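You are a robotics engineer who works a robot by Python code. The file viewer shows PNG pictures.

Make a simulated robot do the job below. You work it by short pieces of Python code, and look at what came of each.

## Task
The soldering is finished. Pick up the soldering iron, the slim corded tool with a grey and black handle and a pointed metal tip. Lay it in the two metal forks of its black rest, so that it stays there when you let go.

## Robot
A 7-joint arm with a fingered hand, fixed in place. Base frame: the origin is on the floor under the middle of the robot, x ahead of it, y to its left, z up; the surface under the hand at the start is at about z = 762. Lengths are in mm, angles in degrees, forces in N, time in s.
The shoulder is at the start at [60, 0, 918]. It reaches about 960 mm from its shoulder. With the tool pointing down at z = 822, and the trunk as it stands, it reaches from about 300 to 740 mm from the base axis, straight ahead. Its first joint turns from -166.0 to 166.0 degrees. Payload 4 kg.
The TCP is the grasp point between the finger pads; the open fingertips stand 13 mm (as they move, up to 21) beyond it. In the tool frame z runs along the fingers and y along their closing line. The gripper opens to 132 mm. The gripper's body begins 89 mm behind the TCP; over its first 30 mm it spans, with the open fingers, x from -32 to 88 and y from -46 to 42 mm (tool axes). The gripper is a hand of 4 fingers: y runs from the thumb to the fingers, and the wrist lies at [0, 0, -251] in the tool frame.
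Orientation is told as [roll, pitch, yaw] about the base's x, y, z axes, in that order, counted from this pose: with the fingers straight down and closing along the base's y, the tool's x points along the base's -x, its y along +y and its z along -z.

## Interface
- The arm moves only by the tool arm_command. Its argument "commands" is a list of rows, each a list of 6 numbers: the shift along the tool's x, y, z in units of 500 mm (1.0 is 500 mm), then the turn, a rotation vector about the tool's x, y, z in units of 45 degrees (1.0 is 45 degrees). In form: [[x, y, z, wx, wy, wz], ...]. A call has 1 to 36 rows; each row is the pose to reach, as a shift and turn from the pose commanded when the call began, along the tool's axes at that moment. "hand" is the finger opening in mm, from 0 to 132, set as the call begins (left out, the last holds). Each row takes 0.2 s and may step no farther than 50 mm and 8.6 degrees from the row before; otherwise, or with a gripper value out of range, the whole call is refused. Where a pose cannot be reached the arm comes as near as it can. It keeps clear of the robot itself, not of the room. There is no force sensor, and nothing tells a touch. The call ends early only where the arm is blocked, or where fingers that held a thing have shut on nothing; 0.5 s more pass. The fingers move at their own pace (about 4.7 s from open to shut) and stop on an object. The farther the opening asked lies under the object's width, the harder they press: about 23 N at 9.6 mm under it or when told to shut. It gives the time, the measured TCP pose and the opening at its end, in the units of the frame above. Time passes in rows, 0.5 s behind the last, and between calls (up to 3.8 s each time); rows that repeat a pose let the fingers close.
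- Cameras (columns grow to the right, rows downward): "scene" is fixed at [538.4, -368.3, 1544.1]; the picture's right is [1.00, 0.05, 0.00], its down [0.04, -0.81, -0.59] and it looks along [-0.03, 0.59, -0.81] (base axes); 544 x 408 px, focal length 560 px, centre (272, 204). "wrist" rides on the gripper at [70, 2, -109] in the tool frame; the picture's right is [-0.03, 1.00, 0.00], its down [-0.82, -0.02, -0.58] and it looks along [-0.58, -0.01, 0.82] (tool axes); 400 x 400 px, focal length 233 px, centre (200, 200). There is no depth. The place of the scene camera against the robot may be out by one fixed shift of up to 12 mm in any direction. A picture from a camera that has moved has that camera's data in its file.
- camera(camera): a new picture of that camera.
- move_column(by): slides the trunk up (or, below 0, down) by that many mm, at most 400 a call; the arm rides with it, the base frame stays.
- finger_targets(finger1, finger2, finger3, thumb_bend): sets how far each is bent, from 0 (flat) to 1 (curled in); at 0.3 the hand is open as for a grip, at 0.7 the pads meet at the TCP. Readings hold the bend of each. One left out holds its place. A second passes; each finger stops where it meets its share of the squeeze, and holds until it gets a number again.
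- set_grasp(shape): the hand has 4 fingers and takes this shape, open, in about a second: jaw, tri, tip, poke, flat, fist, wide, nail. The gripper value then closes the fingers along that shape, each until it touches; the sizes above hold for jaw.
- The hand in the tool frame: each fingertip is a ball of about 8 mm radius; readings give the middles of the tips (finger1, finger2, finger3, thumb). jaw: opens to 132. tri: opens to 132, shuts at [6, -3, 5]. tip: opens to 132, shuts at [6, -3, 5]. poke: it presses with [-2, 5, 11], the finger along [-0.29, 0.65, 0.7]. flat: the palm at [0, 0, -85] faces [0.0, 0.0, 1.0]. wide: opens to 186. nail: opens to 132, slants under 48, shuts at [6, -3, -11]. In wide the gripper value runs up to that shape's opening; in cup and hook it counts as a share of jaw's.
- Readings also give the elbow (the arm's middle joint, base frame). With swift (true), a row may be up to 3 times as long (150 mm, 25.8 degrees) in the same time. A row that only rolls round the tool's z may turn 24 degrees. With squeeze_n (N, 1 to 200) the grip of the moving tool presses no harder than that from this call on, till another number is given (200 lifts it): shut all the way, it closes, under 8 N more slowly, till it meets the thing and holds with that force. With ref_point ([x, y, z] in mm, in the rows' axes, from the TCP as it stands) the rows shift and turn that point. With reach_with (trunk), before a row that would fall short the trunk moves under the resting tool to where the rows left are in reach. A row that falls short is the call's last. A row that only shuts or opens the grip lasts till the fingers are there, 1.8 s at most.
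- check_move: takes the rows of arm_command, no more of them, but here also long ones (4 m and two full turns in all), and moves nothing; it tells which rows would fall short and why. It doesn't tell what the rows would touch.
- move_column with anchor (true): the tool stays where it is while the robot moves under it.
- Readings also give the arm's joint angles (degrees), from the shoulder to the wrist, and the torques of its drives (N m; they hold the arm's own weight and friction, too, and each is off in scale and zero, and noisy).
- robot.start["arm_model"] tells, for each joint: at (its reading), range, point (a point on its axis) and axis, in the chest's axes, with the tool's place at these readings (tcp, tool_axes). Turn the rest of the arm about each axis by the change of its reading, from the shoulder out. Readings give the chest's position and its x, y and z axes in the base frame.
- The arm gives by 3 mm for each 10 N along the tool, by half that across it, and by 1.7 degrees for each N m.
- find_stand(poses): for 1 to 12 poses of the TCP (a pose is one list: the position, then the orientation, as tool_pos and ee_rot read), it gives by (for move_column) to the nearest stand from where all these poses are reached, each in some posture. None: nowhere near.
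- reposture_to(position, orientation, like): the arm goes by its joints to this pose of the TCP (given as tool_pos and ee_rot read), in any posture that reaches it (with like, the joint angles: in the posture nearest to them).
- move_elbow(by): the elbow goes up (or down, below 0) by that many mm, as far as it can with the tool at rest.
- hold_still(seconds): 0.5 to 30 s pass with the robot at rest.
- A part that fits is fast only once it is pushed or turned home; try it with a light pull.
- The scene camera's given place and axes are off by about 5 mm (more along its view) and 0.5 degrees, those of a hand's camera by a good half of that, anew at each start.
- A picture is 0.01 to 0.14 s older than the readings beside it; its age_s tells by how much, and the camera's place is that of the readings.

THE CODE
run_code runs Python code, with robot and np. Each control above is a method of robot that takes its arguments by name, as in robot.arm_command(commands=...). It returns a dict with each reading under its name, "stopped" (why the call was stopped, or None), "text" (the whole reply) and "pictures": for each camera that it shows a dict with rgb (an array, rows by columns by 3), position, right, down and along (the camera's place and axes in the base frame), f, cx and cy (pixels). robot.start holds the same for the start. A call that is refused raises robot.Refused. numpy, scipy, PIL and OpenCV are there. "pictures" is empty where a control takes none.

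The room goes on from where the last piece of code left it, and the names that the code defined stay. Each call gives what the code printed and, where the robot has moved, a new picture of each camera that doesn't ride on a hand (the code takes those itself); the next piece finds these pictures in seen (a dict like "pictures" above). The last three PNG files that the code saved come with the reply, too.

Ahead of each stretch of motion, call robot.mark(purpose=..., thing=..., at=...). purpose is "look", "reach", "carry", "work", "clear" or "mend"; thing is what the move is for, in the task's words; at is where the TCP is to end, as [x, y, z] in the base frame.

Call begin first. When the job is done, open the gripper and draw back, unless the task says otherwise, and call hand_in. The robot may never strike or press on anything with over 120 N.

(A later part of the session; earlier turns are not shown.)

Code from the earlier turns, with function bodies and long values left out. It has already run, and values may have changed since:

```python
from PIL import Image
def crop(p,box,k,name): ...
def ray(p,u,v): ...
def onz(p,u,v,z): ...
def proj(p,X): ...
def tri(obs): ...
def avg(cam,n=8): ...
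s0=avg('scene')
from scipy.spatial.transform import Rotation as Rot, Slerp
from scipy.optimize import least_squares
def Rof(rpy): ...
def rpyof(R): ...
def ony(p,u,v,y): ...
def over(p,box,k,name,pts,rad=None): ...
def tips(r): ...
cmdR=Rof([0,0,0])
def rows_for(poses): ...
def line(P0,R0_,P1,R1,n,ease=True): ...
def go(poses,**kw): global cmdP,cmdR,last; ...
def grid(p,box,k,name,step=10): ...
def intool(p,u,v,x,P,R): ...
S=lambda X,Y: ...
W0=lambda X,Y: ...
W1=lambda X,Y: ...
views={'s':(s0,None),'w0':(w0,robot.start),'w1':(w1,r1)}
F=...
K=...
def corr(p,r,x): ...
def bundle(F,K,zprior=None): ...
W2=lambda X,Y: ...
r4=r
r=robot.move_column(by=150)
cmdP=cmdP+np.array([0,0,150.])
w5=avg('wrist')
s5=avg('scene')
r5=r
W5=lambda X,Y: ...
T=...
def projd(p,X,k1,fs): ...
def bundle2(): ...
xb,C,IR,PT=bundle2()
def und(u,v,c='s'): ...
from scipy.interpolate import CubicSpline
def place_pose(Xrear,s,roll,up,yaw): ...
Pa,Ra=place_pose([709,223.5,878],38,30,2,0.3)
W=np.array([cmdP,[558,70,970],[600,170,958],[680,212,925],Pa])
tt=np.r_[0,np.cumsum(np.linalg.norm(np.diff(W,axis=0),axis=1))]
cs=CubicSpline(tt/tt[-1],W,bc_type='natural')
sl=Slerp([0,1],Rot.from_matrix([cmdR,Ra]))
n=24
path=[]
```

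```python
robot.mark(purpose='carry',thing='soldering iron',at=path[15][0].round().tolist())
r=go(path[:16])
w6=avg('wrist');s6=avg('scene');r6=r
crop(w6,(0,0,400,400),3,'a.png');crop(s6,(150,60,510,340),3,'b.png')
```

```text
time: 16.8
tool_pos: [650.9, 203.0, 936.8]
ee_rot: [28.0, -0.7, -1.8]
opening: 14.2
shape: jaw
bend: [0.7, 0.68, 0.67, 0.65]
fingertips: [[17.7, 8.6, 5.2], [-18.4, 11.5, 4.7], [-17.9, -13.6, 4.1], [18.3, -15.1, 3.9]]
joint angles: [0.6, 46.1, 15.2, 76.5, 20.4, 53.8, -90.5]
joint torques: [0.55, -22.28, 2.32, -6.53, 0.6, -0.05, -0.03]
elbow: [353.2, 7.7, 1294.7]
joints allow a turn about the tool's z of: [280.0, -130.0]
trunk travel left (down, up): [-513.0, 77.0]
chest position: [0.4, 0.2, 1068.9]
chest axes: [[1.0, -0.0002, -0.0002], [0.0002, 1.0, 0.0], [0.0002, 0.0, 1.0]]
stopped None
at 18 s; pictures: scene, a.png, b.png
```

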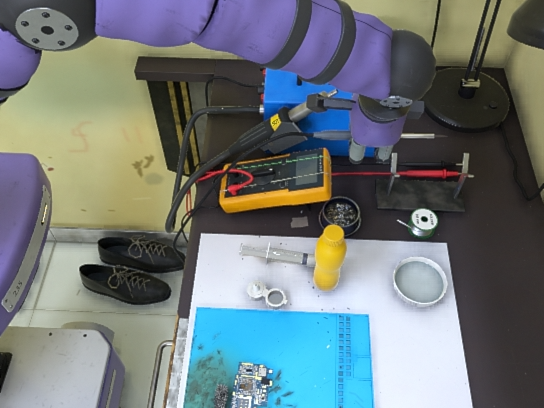

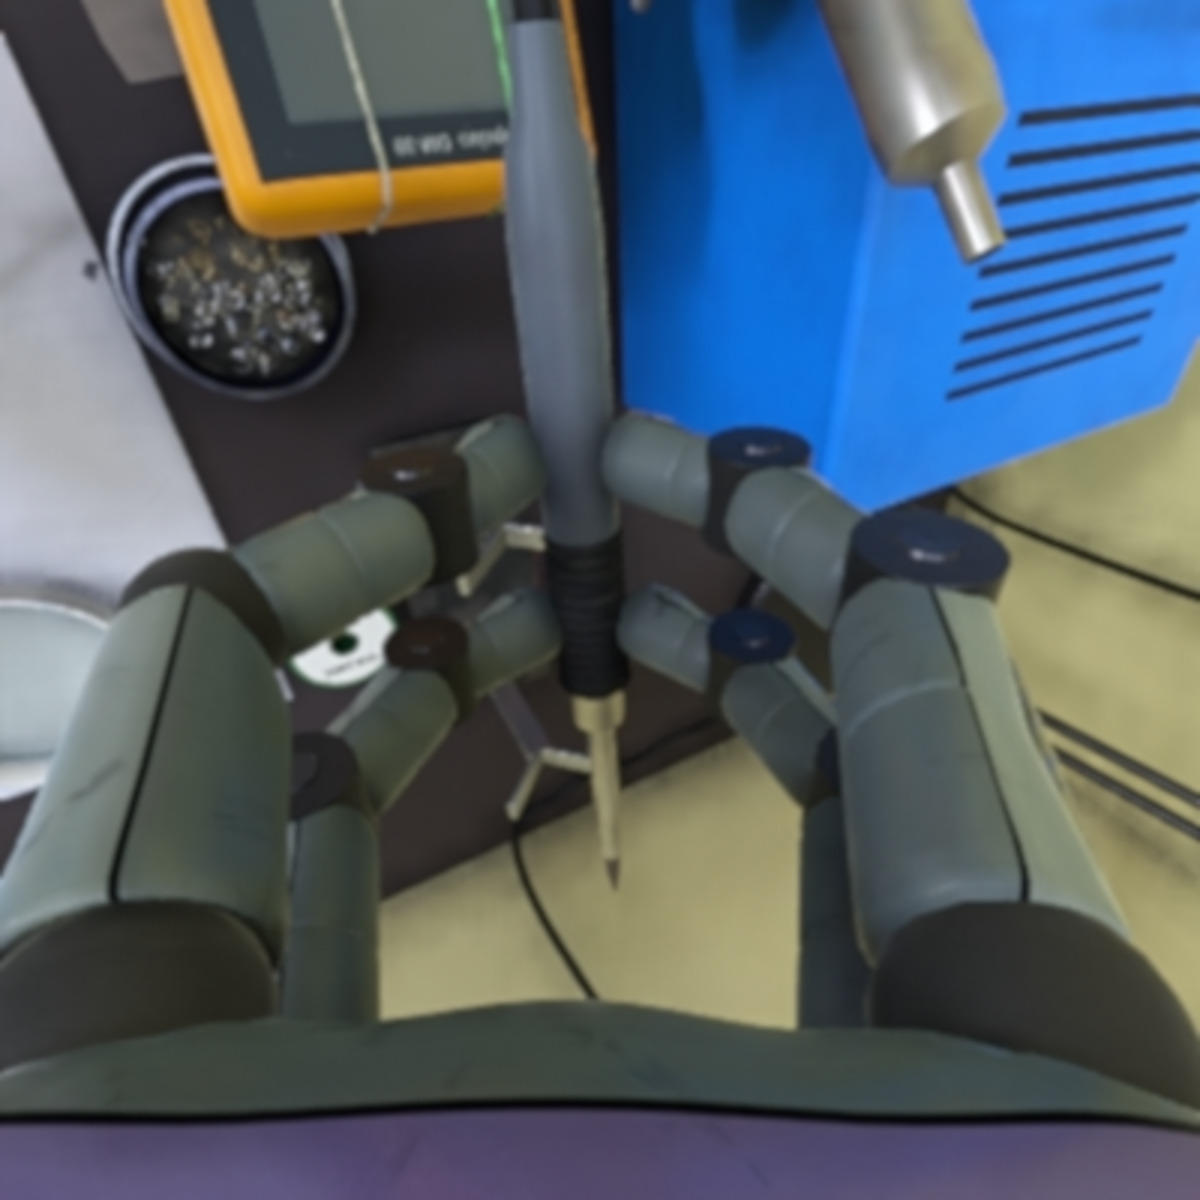

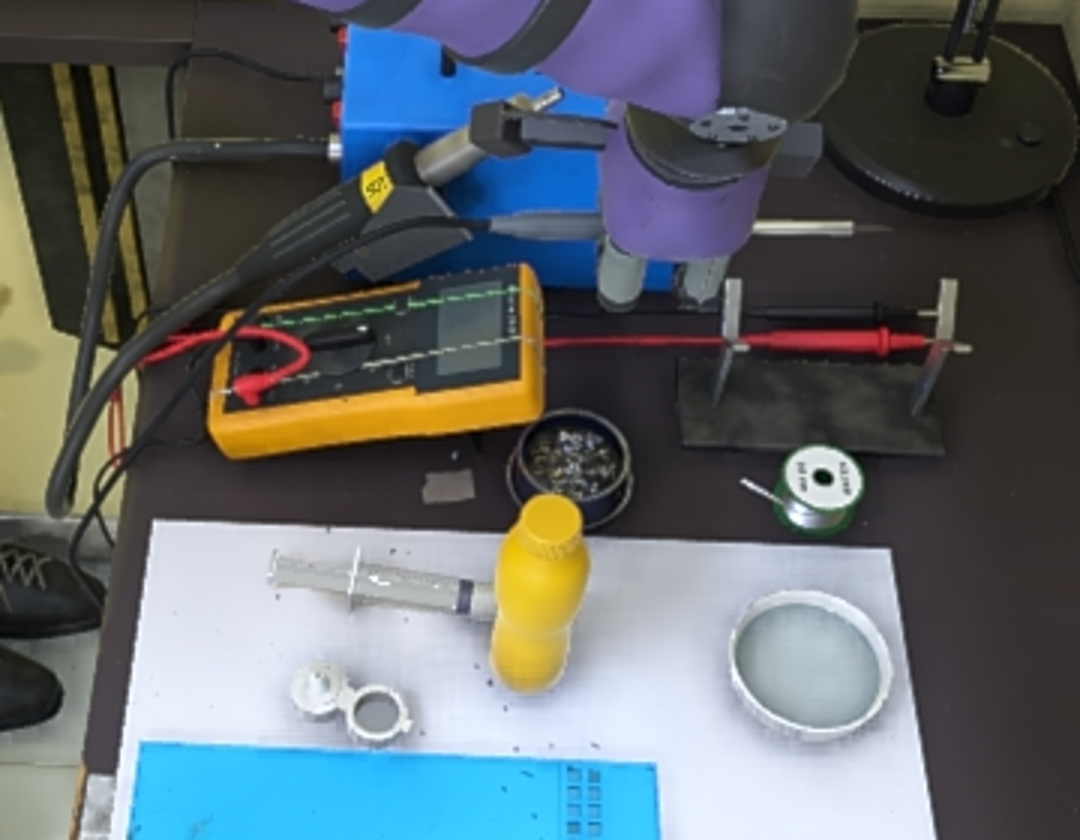

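```python
grid(w6,(135,160,225,300),8,'a.png')
grid(s6,(380,125,480,205),11,'b.png')
```

```text
at 18 s; pictures: a.png, b.png
```

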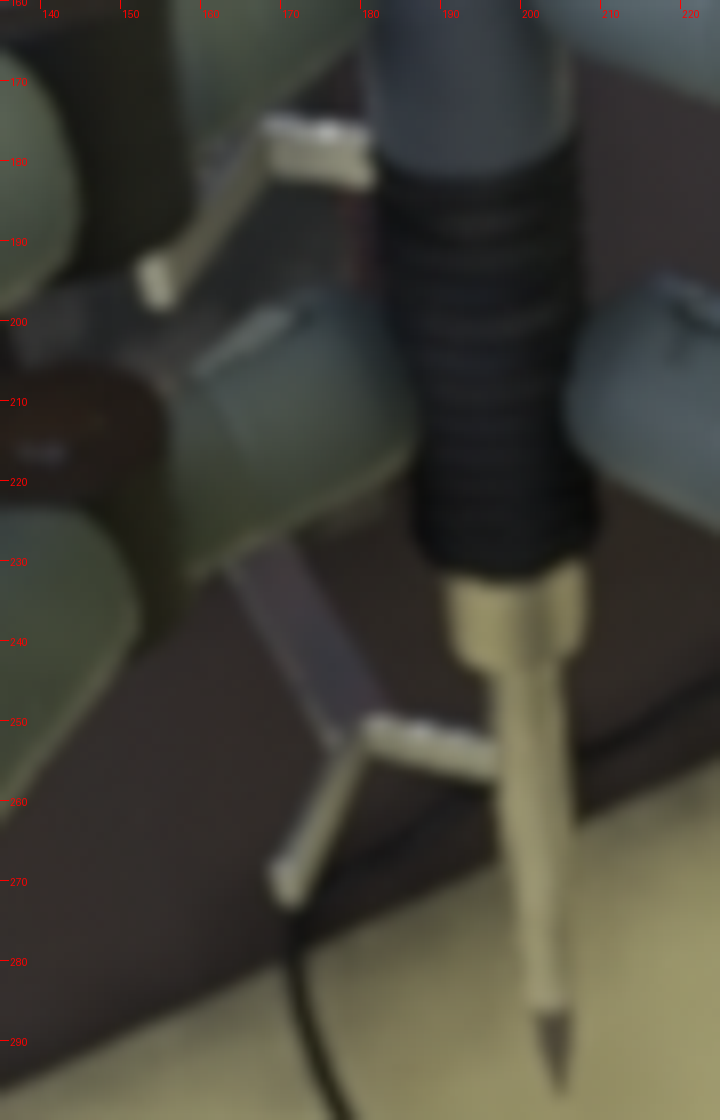

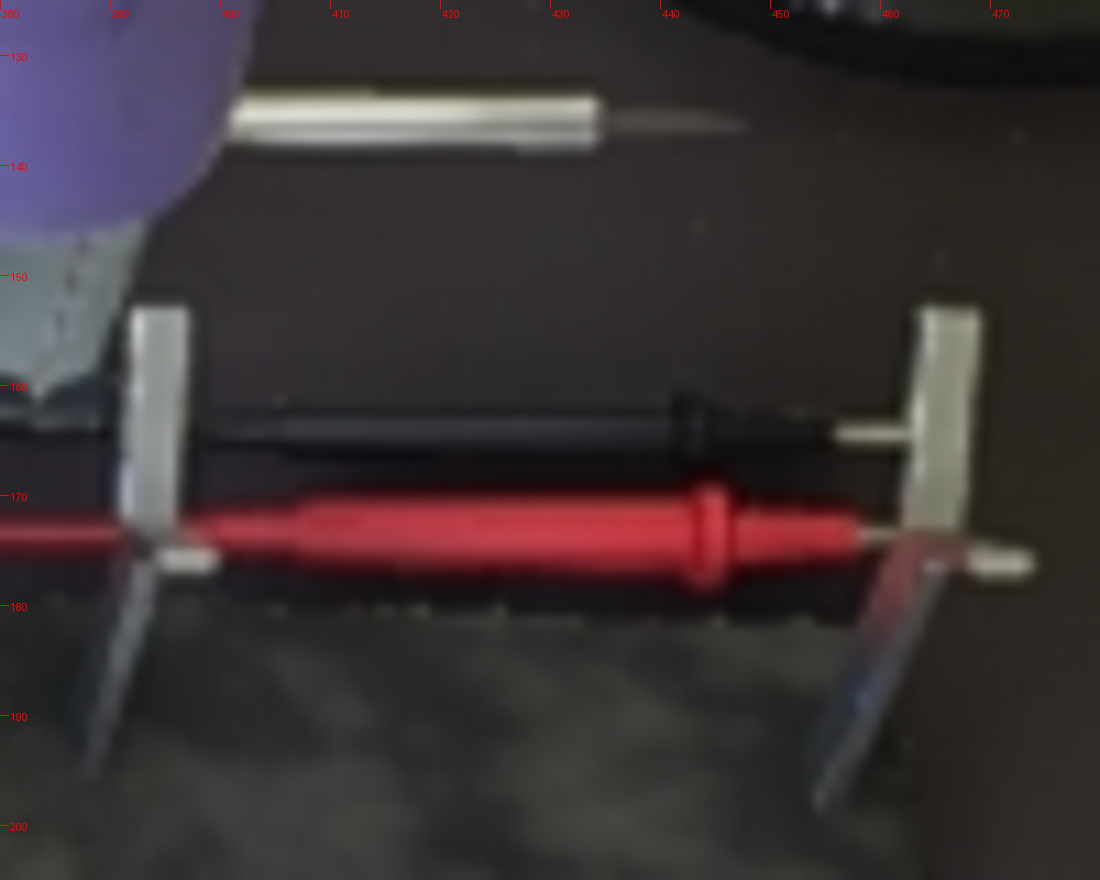

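```python
views['w6']=(w6,r6);W6=lambda X,Y:('w6',135+X/8,160+Y/8);S6=lambda X,Y:('s',380+X/11,125+Y/11)
F['f_near']=[W5(1181,790),S6(1001,564),W6(286,884)]
F['r_near']=[S6(188,559),W6(155,283)]
F['f_v']=[S6(932,533),W6(367,738)]
F['r_v']=[S6(150,538),W6(269,158)]
F['spool'].append(('w6',345/3,641/3));F['p3'].append(('w6',92/3,269/3))
T['tip']+=[(r6,*S6(752,126)),(r6,*W6(561,1100))];T['rear']+=[(r6,'s',150+490/3,60+226/3),(r6,'w6',536/3,21/3)]
xb,C,IR,PT=bundle2()
for n in ('spool','r_near','f_near','r_v','f_v'):print(n,PT[n],[np.round(projd(C[c],PT[n],*(xb[12:14] if c=='s' else xb[14:16]))-[u,v],1) for c,u,v in F[n]])
print(onz(C['s'],*und(*S6(160,312)[1:]),PT['r_near'][2]),onz(C['s'],*und(*S6(951,313)[1:]),PT['f_near'][2]))
for n in F:
    e=max(np.linalg.norm(projd(C[c],PT[n],*(xb[12:14] if c=='s' else xb[14:16]))-[u,v]) for c,u,v in F[n])
    if e>1.2:print('outlier',n,e)
```

```text
cost 313.4377130146716 261 [-0.693, 1.912, 1.81, -0.348, 0.059, -0.113, 0.639, 3.405, -3.555, 0.348, -0.193, 0.141, 0.014, -0.0, -0.012, -0.003] [ 761.5  766.8 -117.7    3.     3.5   79.1   -3.3    6.1]
spool [760.1 157.5 790. ] [array([-0.1, -0.5]), array([-0.6,  0. ]), array([-1.2,  0.2]), array([0.5, 0.4])]
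r_near [709.6 197.2 849.7] [array([-0.1,  0.1]), array([0.1, 0. ])]
f_near [823.4 197.1 856.1] [array([-1.7, -0.7]), array([-0.2, -0.3]), array([0.4, 0.6])]
r_v [710.8 220.5 827.3] [array([ 0.5, -0.5]), array([-0.3, -0.2])]
f_v [823.7 220.2 833.8] [array([ 0. , -0.1]), array([-0.1, -0. ])]
[709.6 244.3 849.7] [823.9 243.6 856.1]
outlier p3 17.302040012098903
outlier p5 1.7300424619123302
outlier tip 1.6044844452204914
outlier m10 6.686646501910108
outlier m11 20.430106573585512
outlier p19 8.97026966217605
outlier spool 1.2249352580872697
outlier f_near 1.8526031265833691
at 18 s; pictures: none, as the robot has not moved
```

```python
def err(n,o): return np.linalg.norm(projd(C[o[0]],PT[n],*(xb[12:14] if o[0]=='s' else xb[14:16]))-o[1:])
for n in list(F):
    F[n]=[o for o in F[n] if err(n,o)<3]
    if len(F[n])<2:F.pop(n)
xb,C,IR,PT=bundle2()
for n in ('r_near','f_near','r_v','f_v'):print(n,PT[n])
print(onz(C['s'],*und(*S6(160,312)[1:]),PT['r_near'][2]),onz(C['s'],*und(*S6(951,313)[1:]),PT['f_near'][2]))
Pa,Ra=place_pose([709.5,220.8,868],37,30,1.5,0)
print(Pa,rpyof(Ra),np.linalg.norm(Pa-251*Ra[:,2]-[60.4,0,1068.8]))
W=np.array([cmdP,[705,215,908],Pa]);tt=np.r_[0,np.cumsum(np.linalg.norm(np.diff(W,axis=0),axis=1))];cs=CubicSpline(tt/tt[-1],W,bc_type='natural')
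sl=Slerp([0,1],Rot.from_matrix([cmdR,Ra]));path=[]
for i in range(1,11):
    t=i/10;t=min(1,.4*t+.6*(3*t*t-2*t**3));path.append((cs(t),sl(t).as_matrix()))
print(robot.check_move(commands=rows_for(path+[place_pose([710,220.8,836],37,30,1,0)]))['text'])
```

```text
cost 53.09648034494816 246 [-0.337, 2.471, 0.666, -0.358, 0.078, -0.065, 0.997, 2.088, -3.845, 0.153, -0.104, -0.076, 0.006, -0.0, 0.003, 0.002] [ 763.8  766.6 -117.5    3.1    4.6   78.8   -4.1    5. ]
r_near [709.5 197.9 848.7]
f_near [824.2 198.7 853.4]
r_v [710.8 221.2 826.4]
f_v [824.1 221.6 832.2]
[709.3 244.7 848.7] [824.6 245.6 853.4]
[751.3 219.4 873.9] [30.  -0.4 -1.8] 692.4056863885191
every row is in reach
fingertips at the last pose, as now bent (base frame): [[735.0, 231.0, 842.0], [771.0, 232.0, 843.0], [770.0, 209.0, 831.0], [734.0, 209.0, 831.0]]
at 18 s; pictures: scene
```

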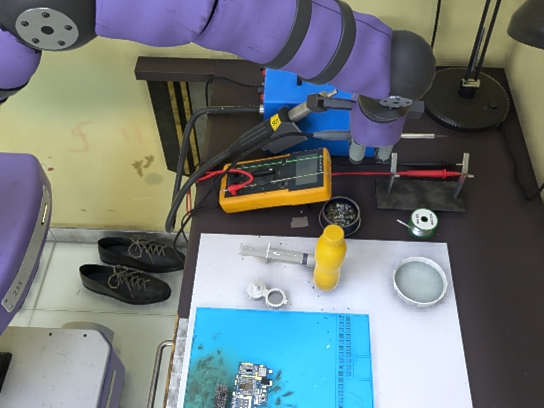

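```python
robot.mark(purpose='carry',thing='soldering iron',at=Pa.round().tolist())
r=go(path)
w7=avg('wrist');s7=avg('scene');r7=r
crop(w7,(0,0,400,400),3,'a.png');crop(s7,(160,0,544,300),3,'b.png');grid(s7,(350,125,520,215),7,'c.png')
```

```text
time: 20.2
tool_pos: [752.4, 219.2, 873.3]
ee_rot: [30.1, -0.6, -1.7]
opening: 14.3
shape: jaw
bend: [0.69, 0.68, 0.67, 0.65]
fingertips: [[17.7, 8.6, 5.2], [-18.4, 11.5, 4.7], [-17.9, -13.6, 4.1], [18.8, -13.5, 4.4]]
joint angles: [-4.3, 73.4, 13.6, 31.9, 17.5, 70.3, -86.0]
joint torques: [0.13, -26.94, 1.95, -7.0, 0.65, -0.27, -0.06]
elbow: [424.8, 36.1, 1139.3]
joints allow a turn about the tool's z of: [260.0, -90.0]
trunk travel left (down, up): [-513.0, 77.0]
chest position: [0.4, 0.2, 1068.8]
chest axes: [[1.0, -0.0002, -0.0002], [0.0002, 1.0, 0.0], [0.0002, 0.0, 1.0]]
stopped None
at 20 s; pictures: scene, a.png, b.png, c.png
```

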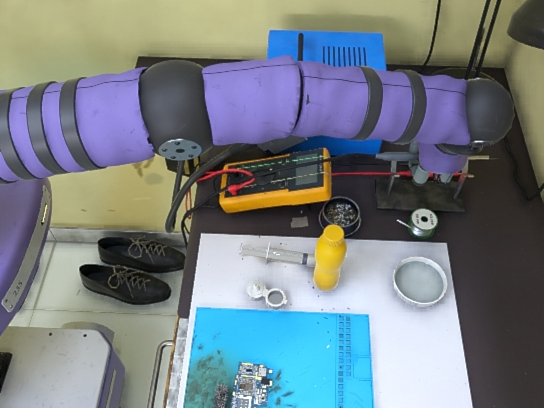

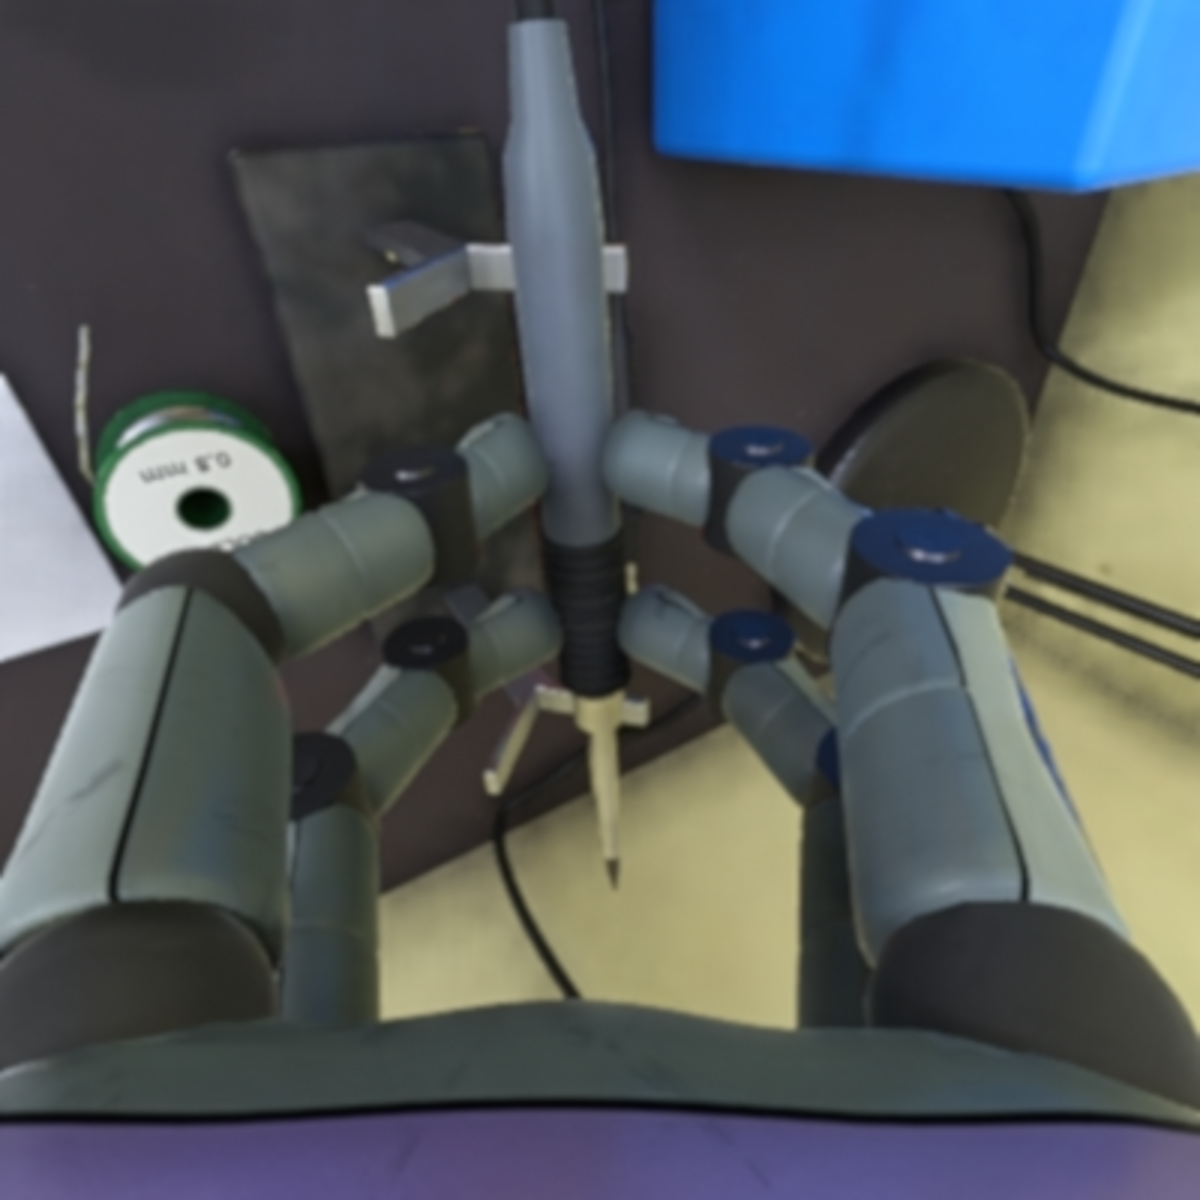

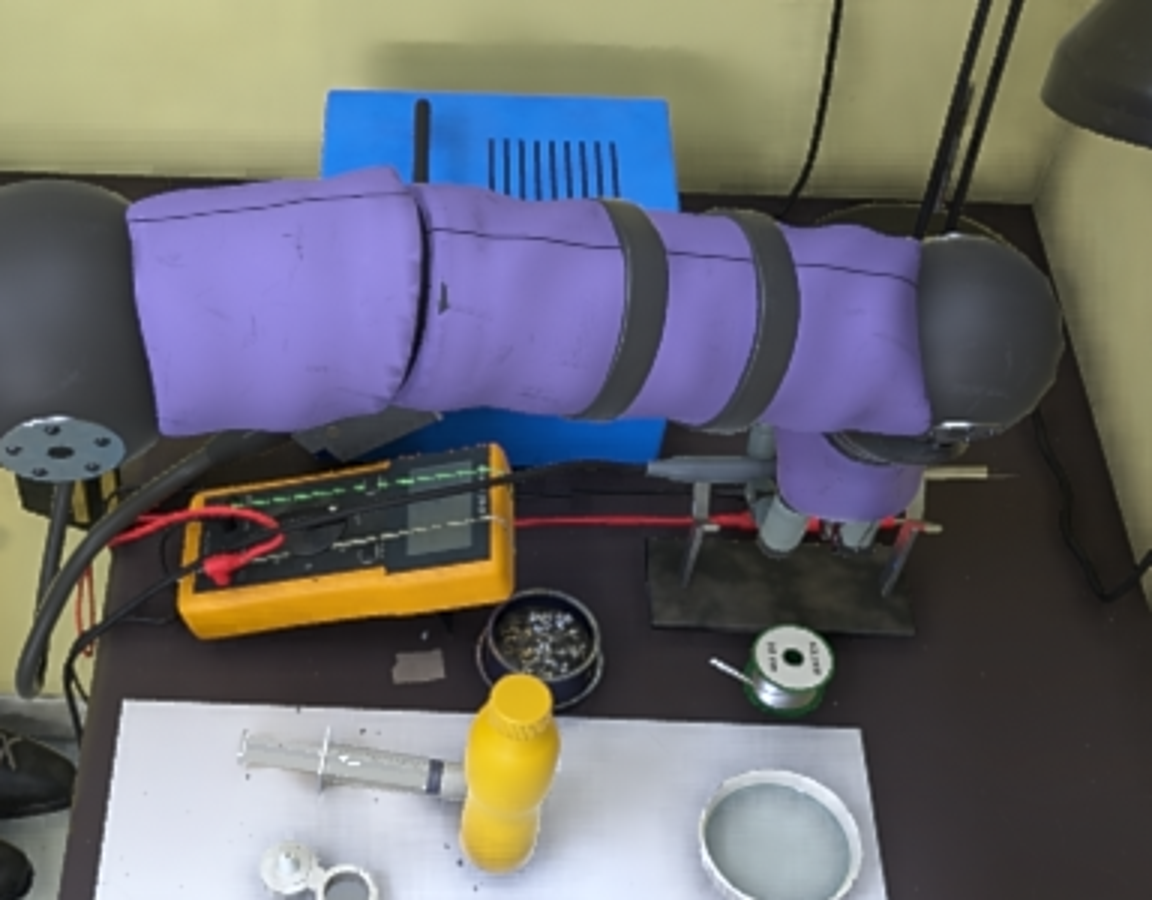

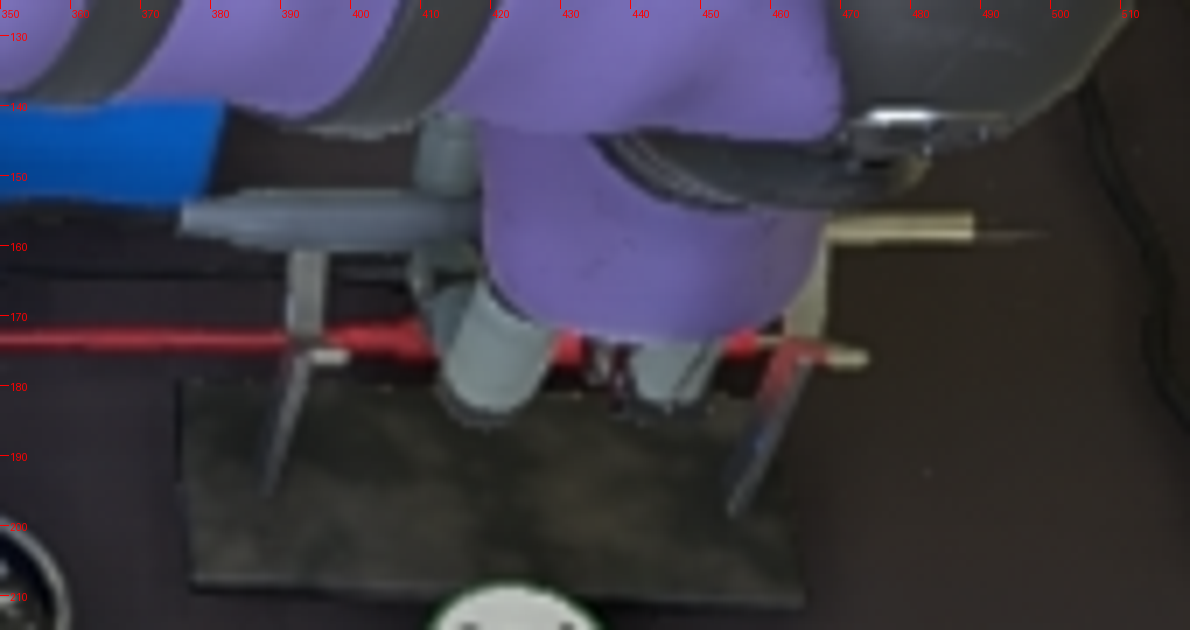

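```python
views['w7']=(w7,r7);W7=lambda X,Y:('w7',X/3,Y/3);S7=lambda X,Y:('s',350+X/7,125+Y/7)
for n,a in dict(r_near=(381,311),r_v=(470,268),f_near=(492,783),f_v=(538,700),spool=(202,507)).items():F[n].append(W7(*a))
F['r_far']=[S6(160,312),W7(622,268)];F['f_far']=[S6(951,313),W7(644,712)]
F['dmm']=[('w6',386/3,170/3),('s',324,172.7)]
T['tip']+=[(r7,*S7(1050,234)),(r7,*W7(615,893))];T['rear']+=[(r7,*S7(181,216)),(r7,*W7(537,21))]
xb,C,IR,PT=bundle2()
for n in ('r_near','r_far','r_v','f_near','f_far','f_v','dmm'):print(n,PT[n],[round(err(n,o),1) for o in F[n]])
R7=Rof(r7['ee_rot']);print(np.array(r7['tool_pos'])+IR@R7.T)
```

```text
cost 64.55495469718787 282 [-0.75, 3.891, -0.229, -0.441, 0.063, -0.099, 0.905, 2.233, -2.66, 0.208, -0.164, 0.038, -0.012, 0.001, 0.002, -0.0] [ 763.9  766.6 -116.9    2.7    4.7   78.4   -3.9    5.4]
r_near [709.  196.8 849.1] [np.float64(0.2), np.float64(0.3), np.float64(0.1)]
r_far [708.6 241.8 850.7] [np.float64(0.1), np.float64(0.0)]
r_v [708.7 219.8 829.8] [np.float64(1.9), np.float64(0.3), np.float64(0.2)]
f_near [823.5 197.1 853.8] [np.float64(0.4), np.float64(0.2), np.float64(0.2), np.float64(0.1)]
f_far [824.  243.7 853.4] [np.float64(0.4), np.float64(0.2)]
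f_v [823.7 220.2 832.8] [np.float64(0.4), np.float64(0.1), np.float64(0.2)]
dmm [593.5 199.7 846.5] [np.float64(0.1), np.float64(0.2)]
[[869.4 220.4 871.9]
 [674.  220.8 865.8]]
at 20 s; pictures: none, as the robot has not moved
```

```python
Pb,Rb=place_pose([708.8,219.9,837.3],38,30,0.2,0.3)
print(Pb,rpyof(Rb),np.linalg.norm(Pb-251*Rb[:,2]-[60.4,0,1068.8]))
path=line(cmdP,cmdR,Pb,Rb,8)
t=robot.check_move(commands=rows_for(path))['text'];print(t)
if t.startswith('every'):
    robot.mark(purpose='carry',thing='soldering iron',at=Pb.round().tolist())
    r=go(path)
    w8=avg('wrist');s8=avg('scene');r8=r
    crop(w8,(0,0,400,400),3,'a.png');grid(s8,(300,125,520,225),5,'c.png')
    print(np.array(r['tool_pos'])+IR@Rof(r['ee_rot']).T)
```

```text
[749.3 218.7 842.5] [30.   1.  -1.3] 696.1549582207132
every row is in reach
fingertips at the last pose, as now bent (base frame): [[732.0, 230.0, 843.0], [768.0, 232.0, 844.0], [768.0, 209.0, 832.0], [732.0, 209.0, 832.0]]
time: 22.5
tool_pos: [748.8, 218.9, 842.4]
ee_rot: [29.9, 1.0, -1.2]
opening: 14.3
shape: jaw
bend: [0.69, 0.68, 0.67, 0.65]
fingertips: [[18.2, 9.9, 5.2], [-18.4, 11.5, 4.7], [-17.9, -13.6, 4.1], [18.8, -13.5, 4.4]]
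joint angles: [-4.5, 77.3, 13.7, 29.0, 17.3, 71.2, -86.6]
joint torques: [0.25, -26.79, 1.68, -6.46, 0.53, -0.08, -0.11]
elbow: [428.9, 36.9, 1112.5]
joints allow a turn about the tool's z of: [260.0, -90.0]
trunk travel left (down, up): [-513.0, 77.0]
chest position: [0.3, 0.2, 1068.9]
chest axes: [[1.0, -0.0002, -0.0001], [0.0002, 1.0, 0.0], [0.0001, 0.0, 1.0]]
stopped None
[[865.7 221.1 837.7]
 [670.3 219.8 837.1]]
at 22 s; pictures: scene, a.png, c.png
```

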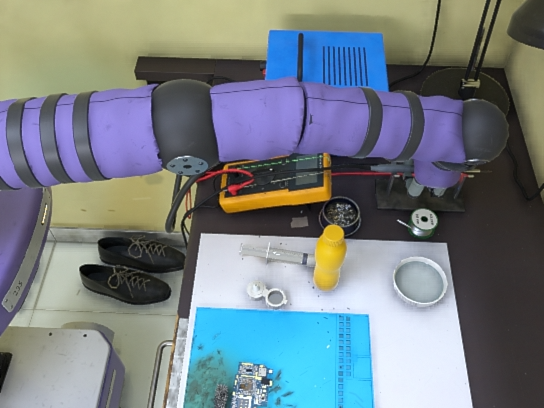

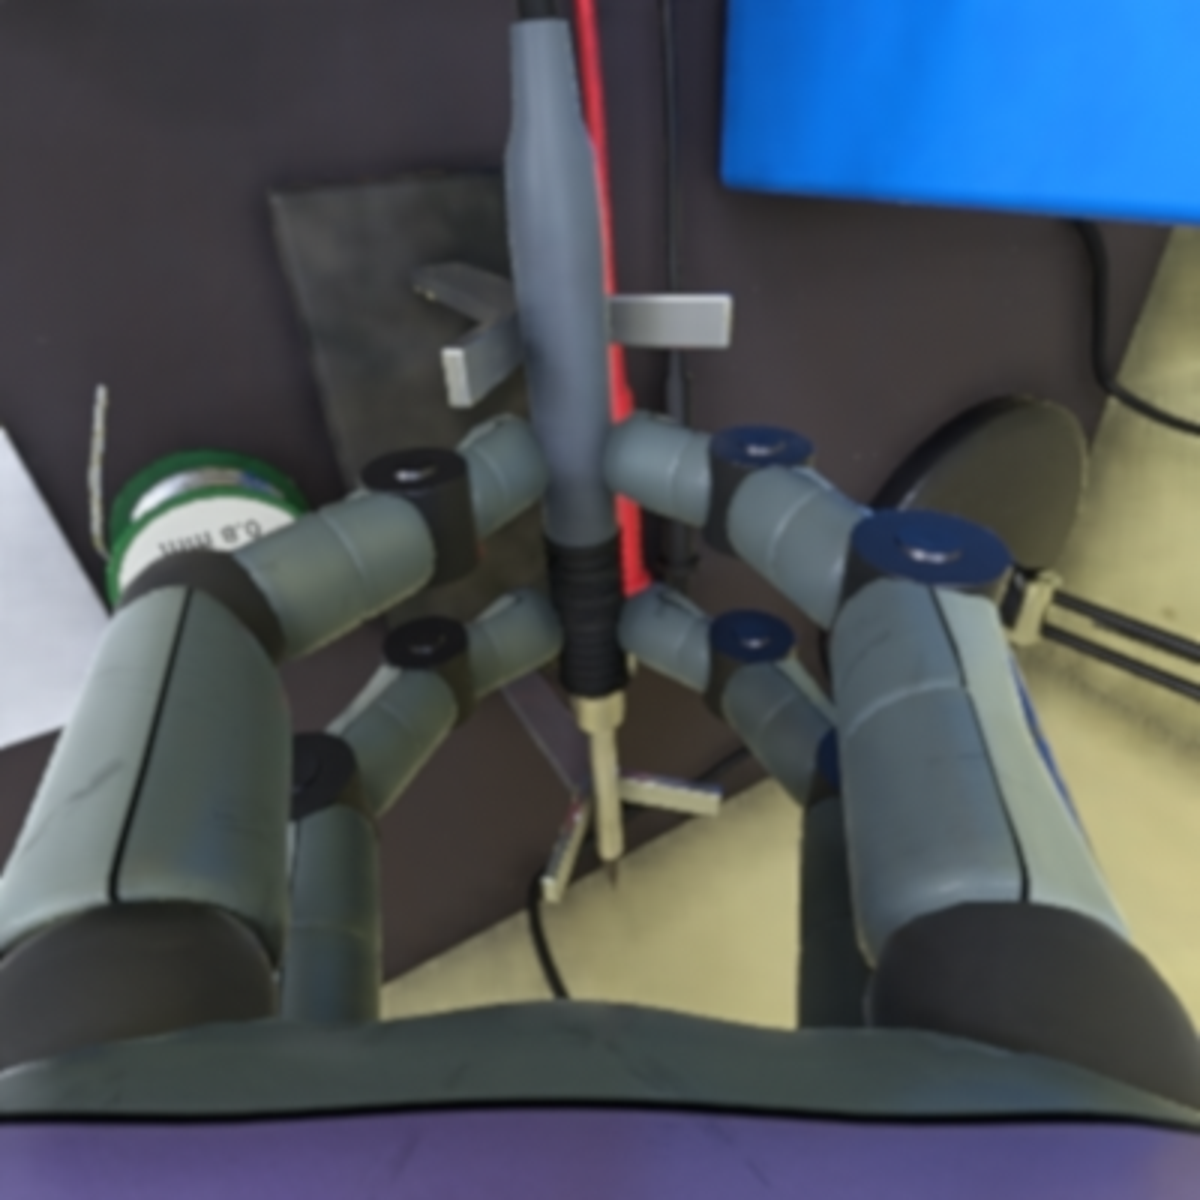

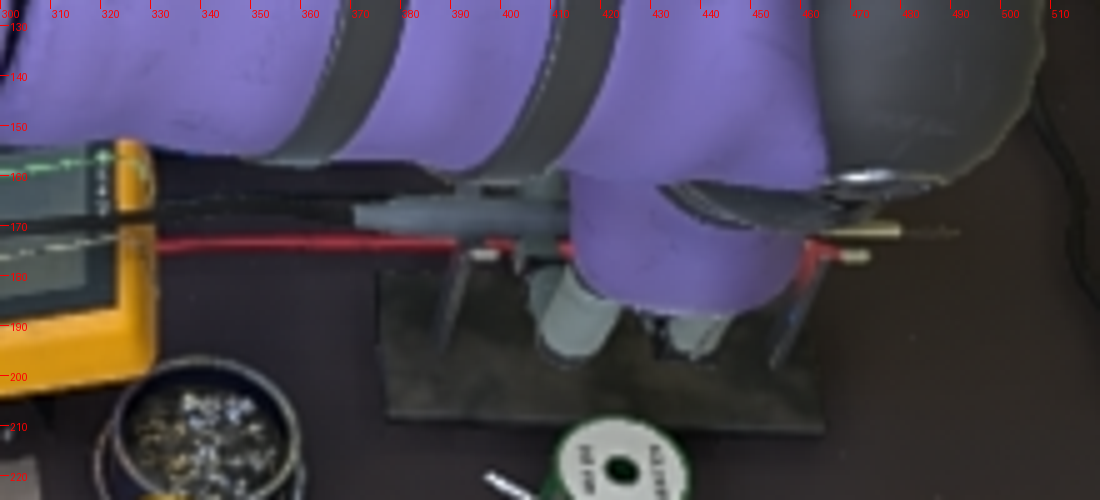

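```python
a=np.vstack([p['rgb'][135:225,165:385] for p in (s0,s7,s8)])
Image.fromarray(a).resize((220*5,270*5),Image.BICUBIC).save('a.png')
grid(w8,(130,70,260,150),8,'b.png');grid(w8,(160,220,260,310),10,'c.png')
```

```text
at 22 s; pictures: a.png, b.png, c.png
```

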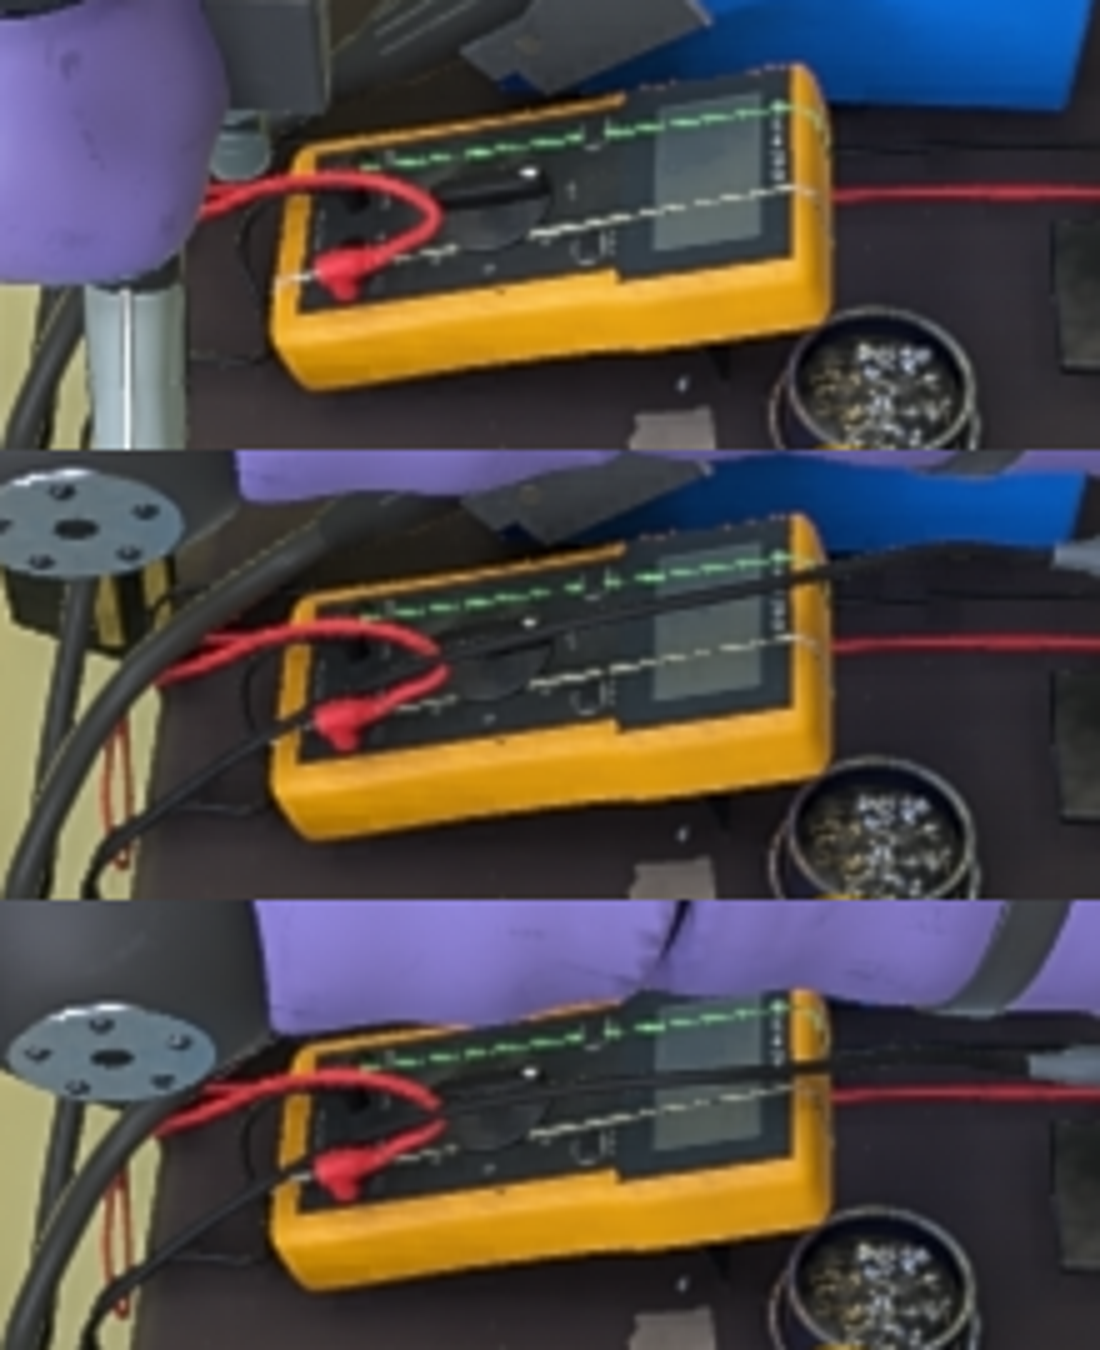

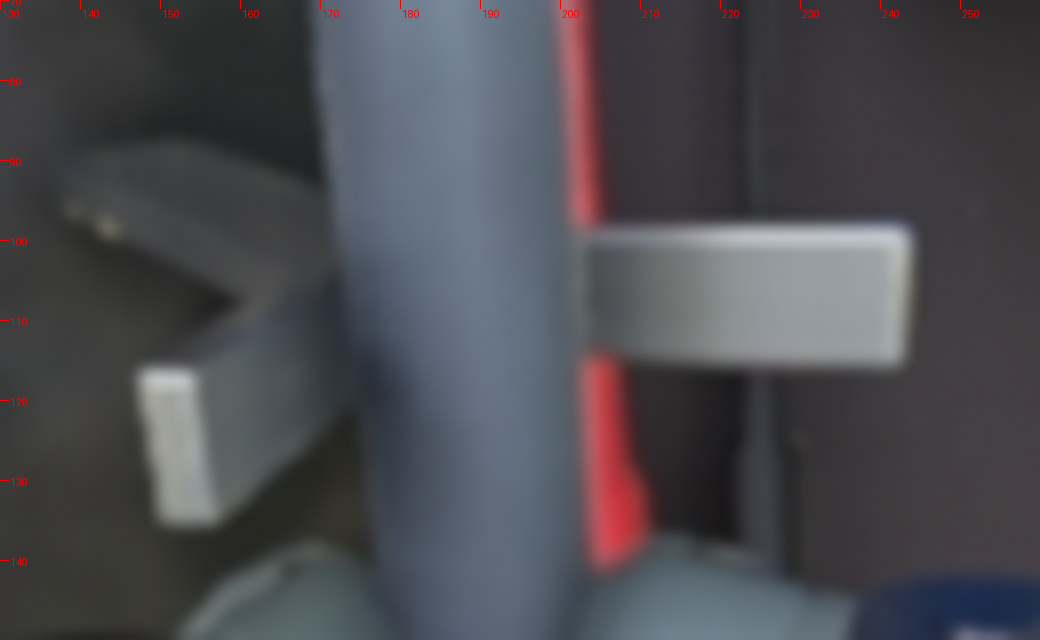

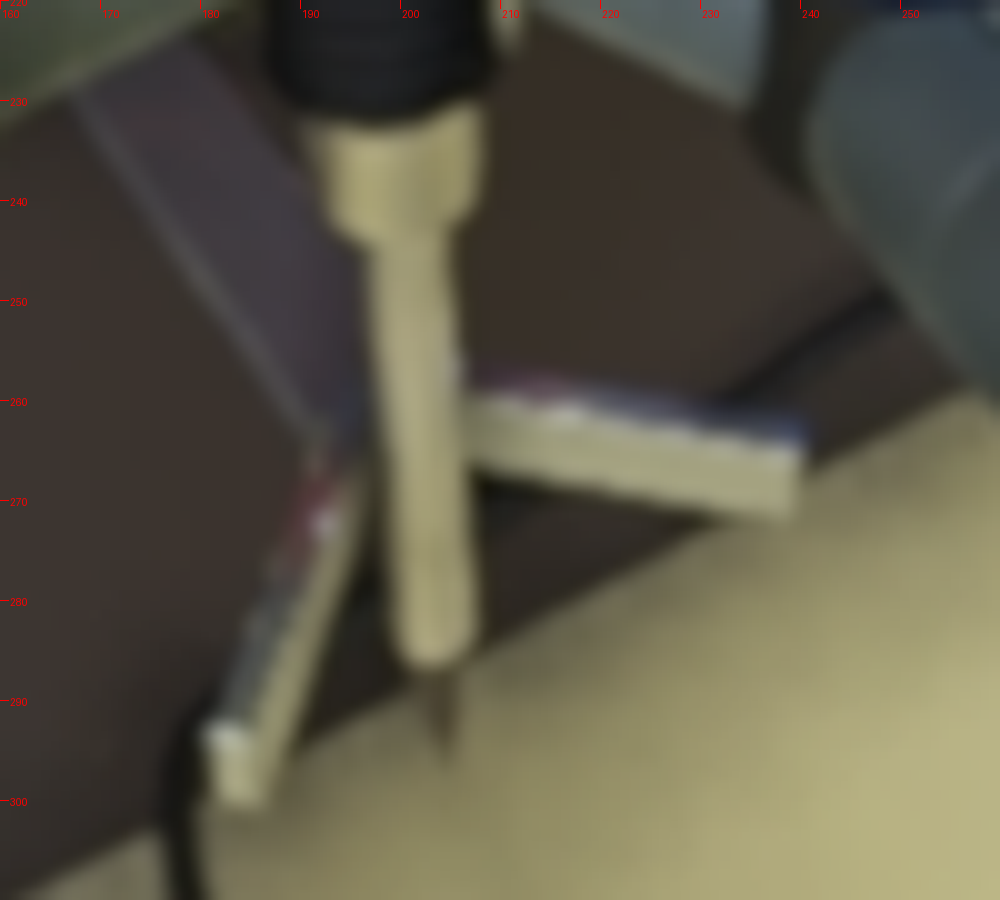

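```python
robot.mark(purpose='clear',thing='soldering iron',at=Pb.round().tolist())
r=go([(Pb,Rb)],hand=42)
w9=avg('wrist');s9=avg('scene');r9=r
crop(w9,(0,0,400,400),3,'a.png');grid(s9,(300,125,520,225),5,'c.png')
```

```text
time: 23.8
tool_pos: [749.1, 218.8, 842.4]
ee_rot: [29.9, 1.0, -1.2]
opening: 41.6
shape: jaw
bend: [0.57, 0.57, 0.58, 0.57]
fingertips: [[17.3, 28.7, 4.8], [-18.2, 29.0, 4.4], [-17.6, -29.3, 4.5], [17.3, -28.5, 5.1]]
joint angles: [-4.5, 77.3, 13.8, 29.2, 17.3, 71.1, -86.6]
joint torques: [-0.08, -26.16, 1.59, -6.57, 0.5, -0.03, -0.02]
elbow: [428.9, 36.9, 1112.5]
joints allow a turn about the tool's z of: [260.0, -90.0]
trunk travel left (down, up): [-513.0, 77.0]
chest position: [0.5, 0.3, 1068.8]
chest axes: [[1.0, -0.0002, -0.0003], [0.0002, 1.0, -0.0001], [0.0003, 0.0001, 1.0]]
stopped None
at 24 s; pictures: scene, a.png, c.png
```

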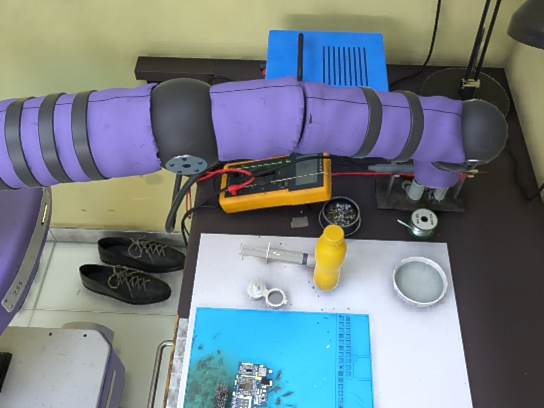

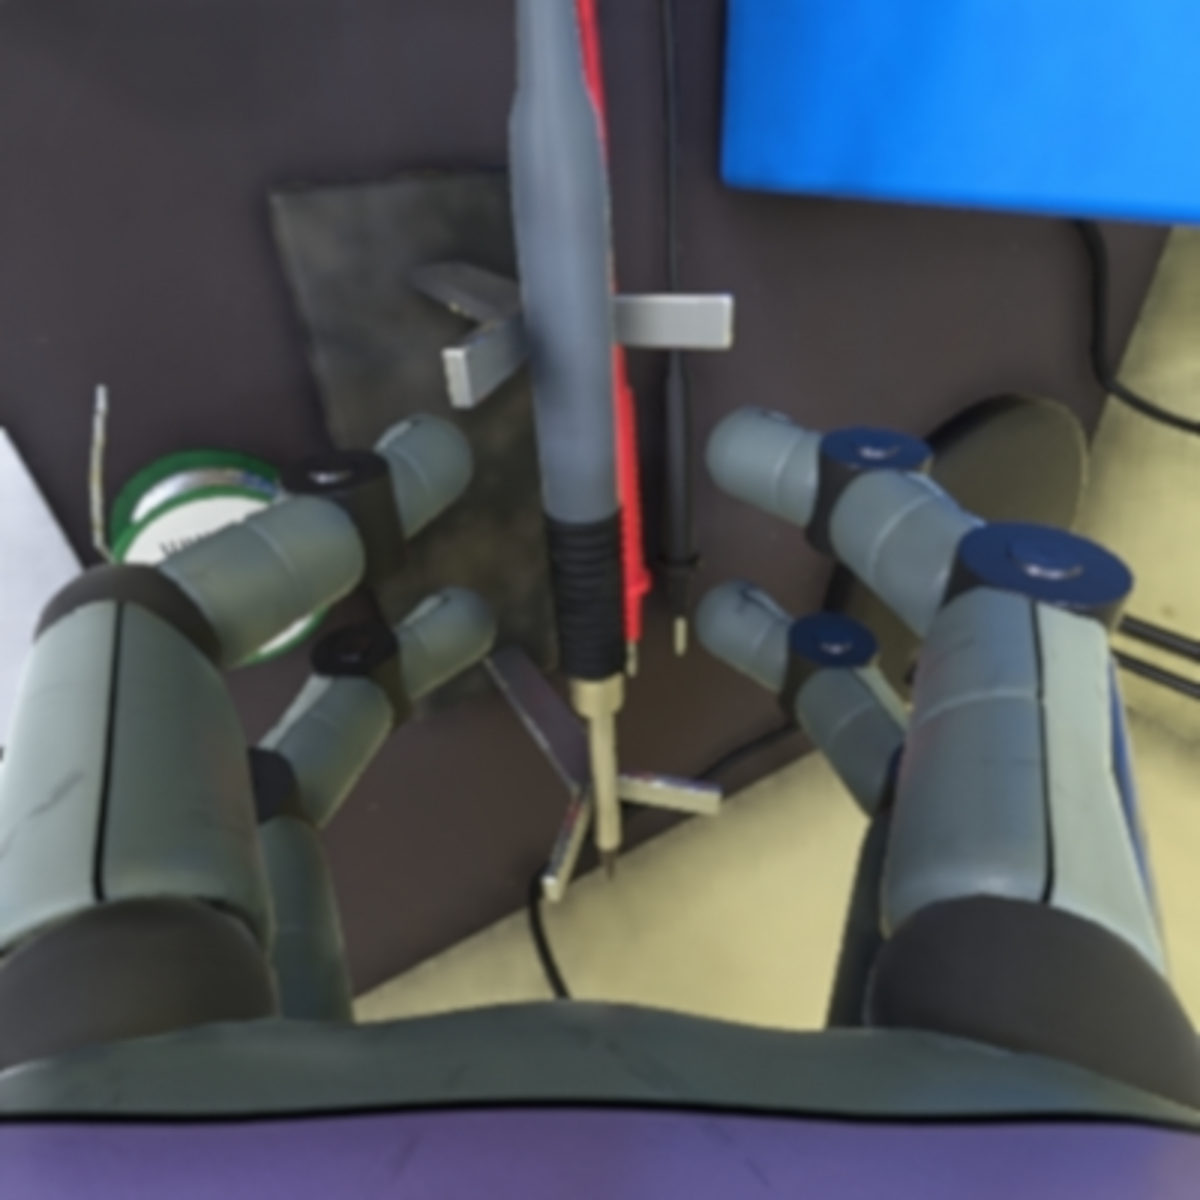

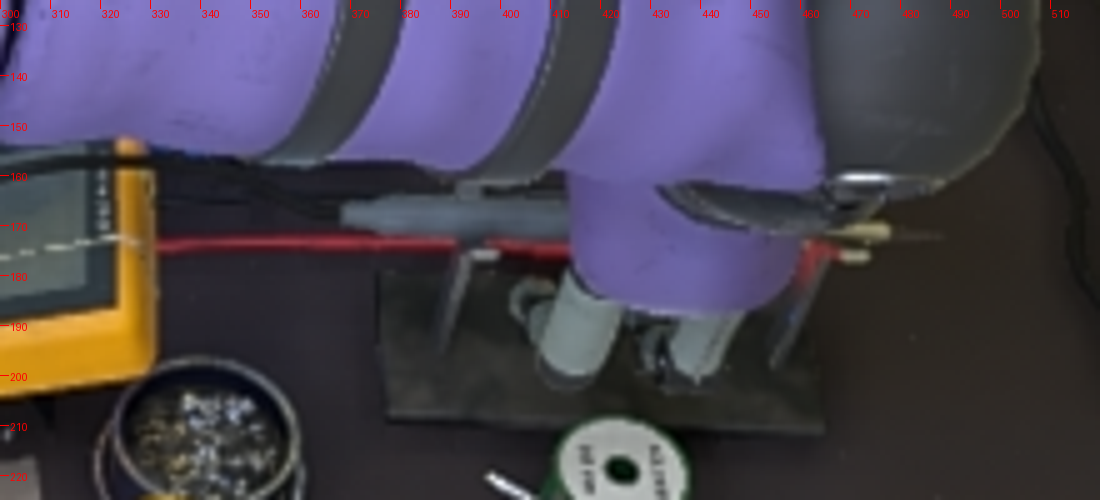

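```python
w10=avg('wrist');s10=avg('scene')
Image.fromarray(np.hstack([w9['rgb'][0:320,130:260],w10['rgb'][0:320,130:260]])).resize((260*4,320*4),Image.BICUBIC).save('a.png')
grid(s10,(160,125,520,245),3,'c.png')
```

```text
at 24 s; pictures: a.png, c.png
```

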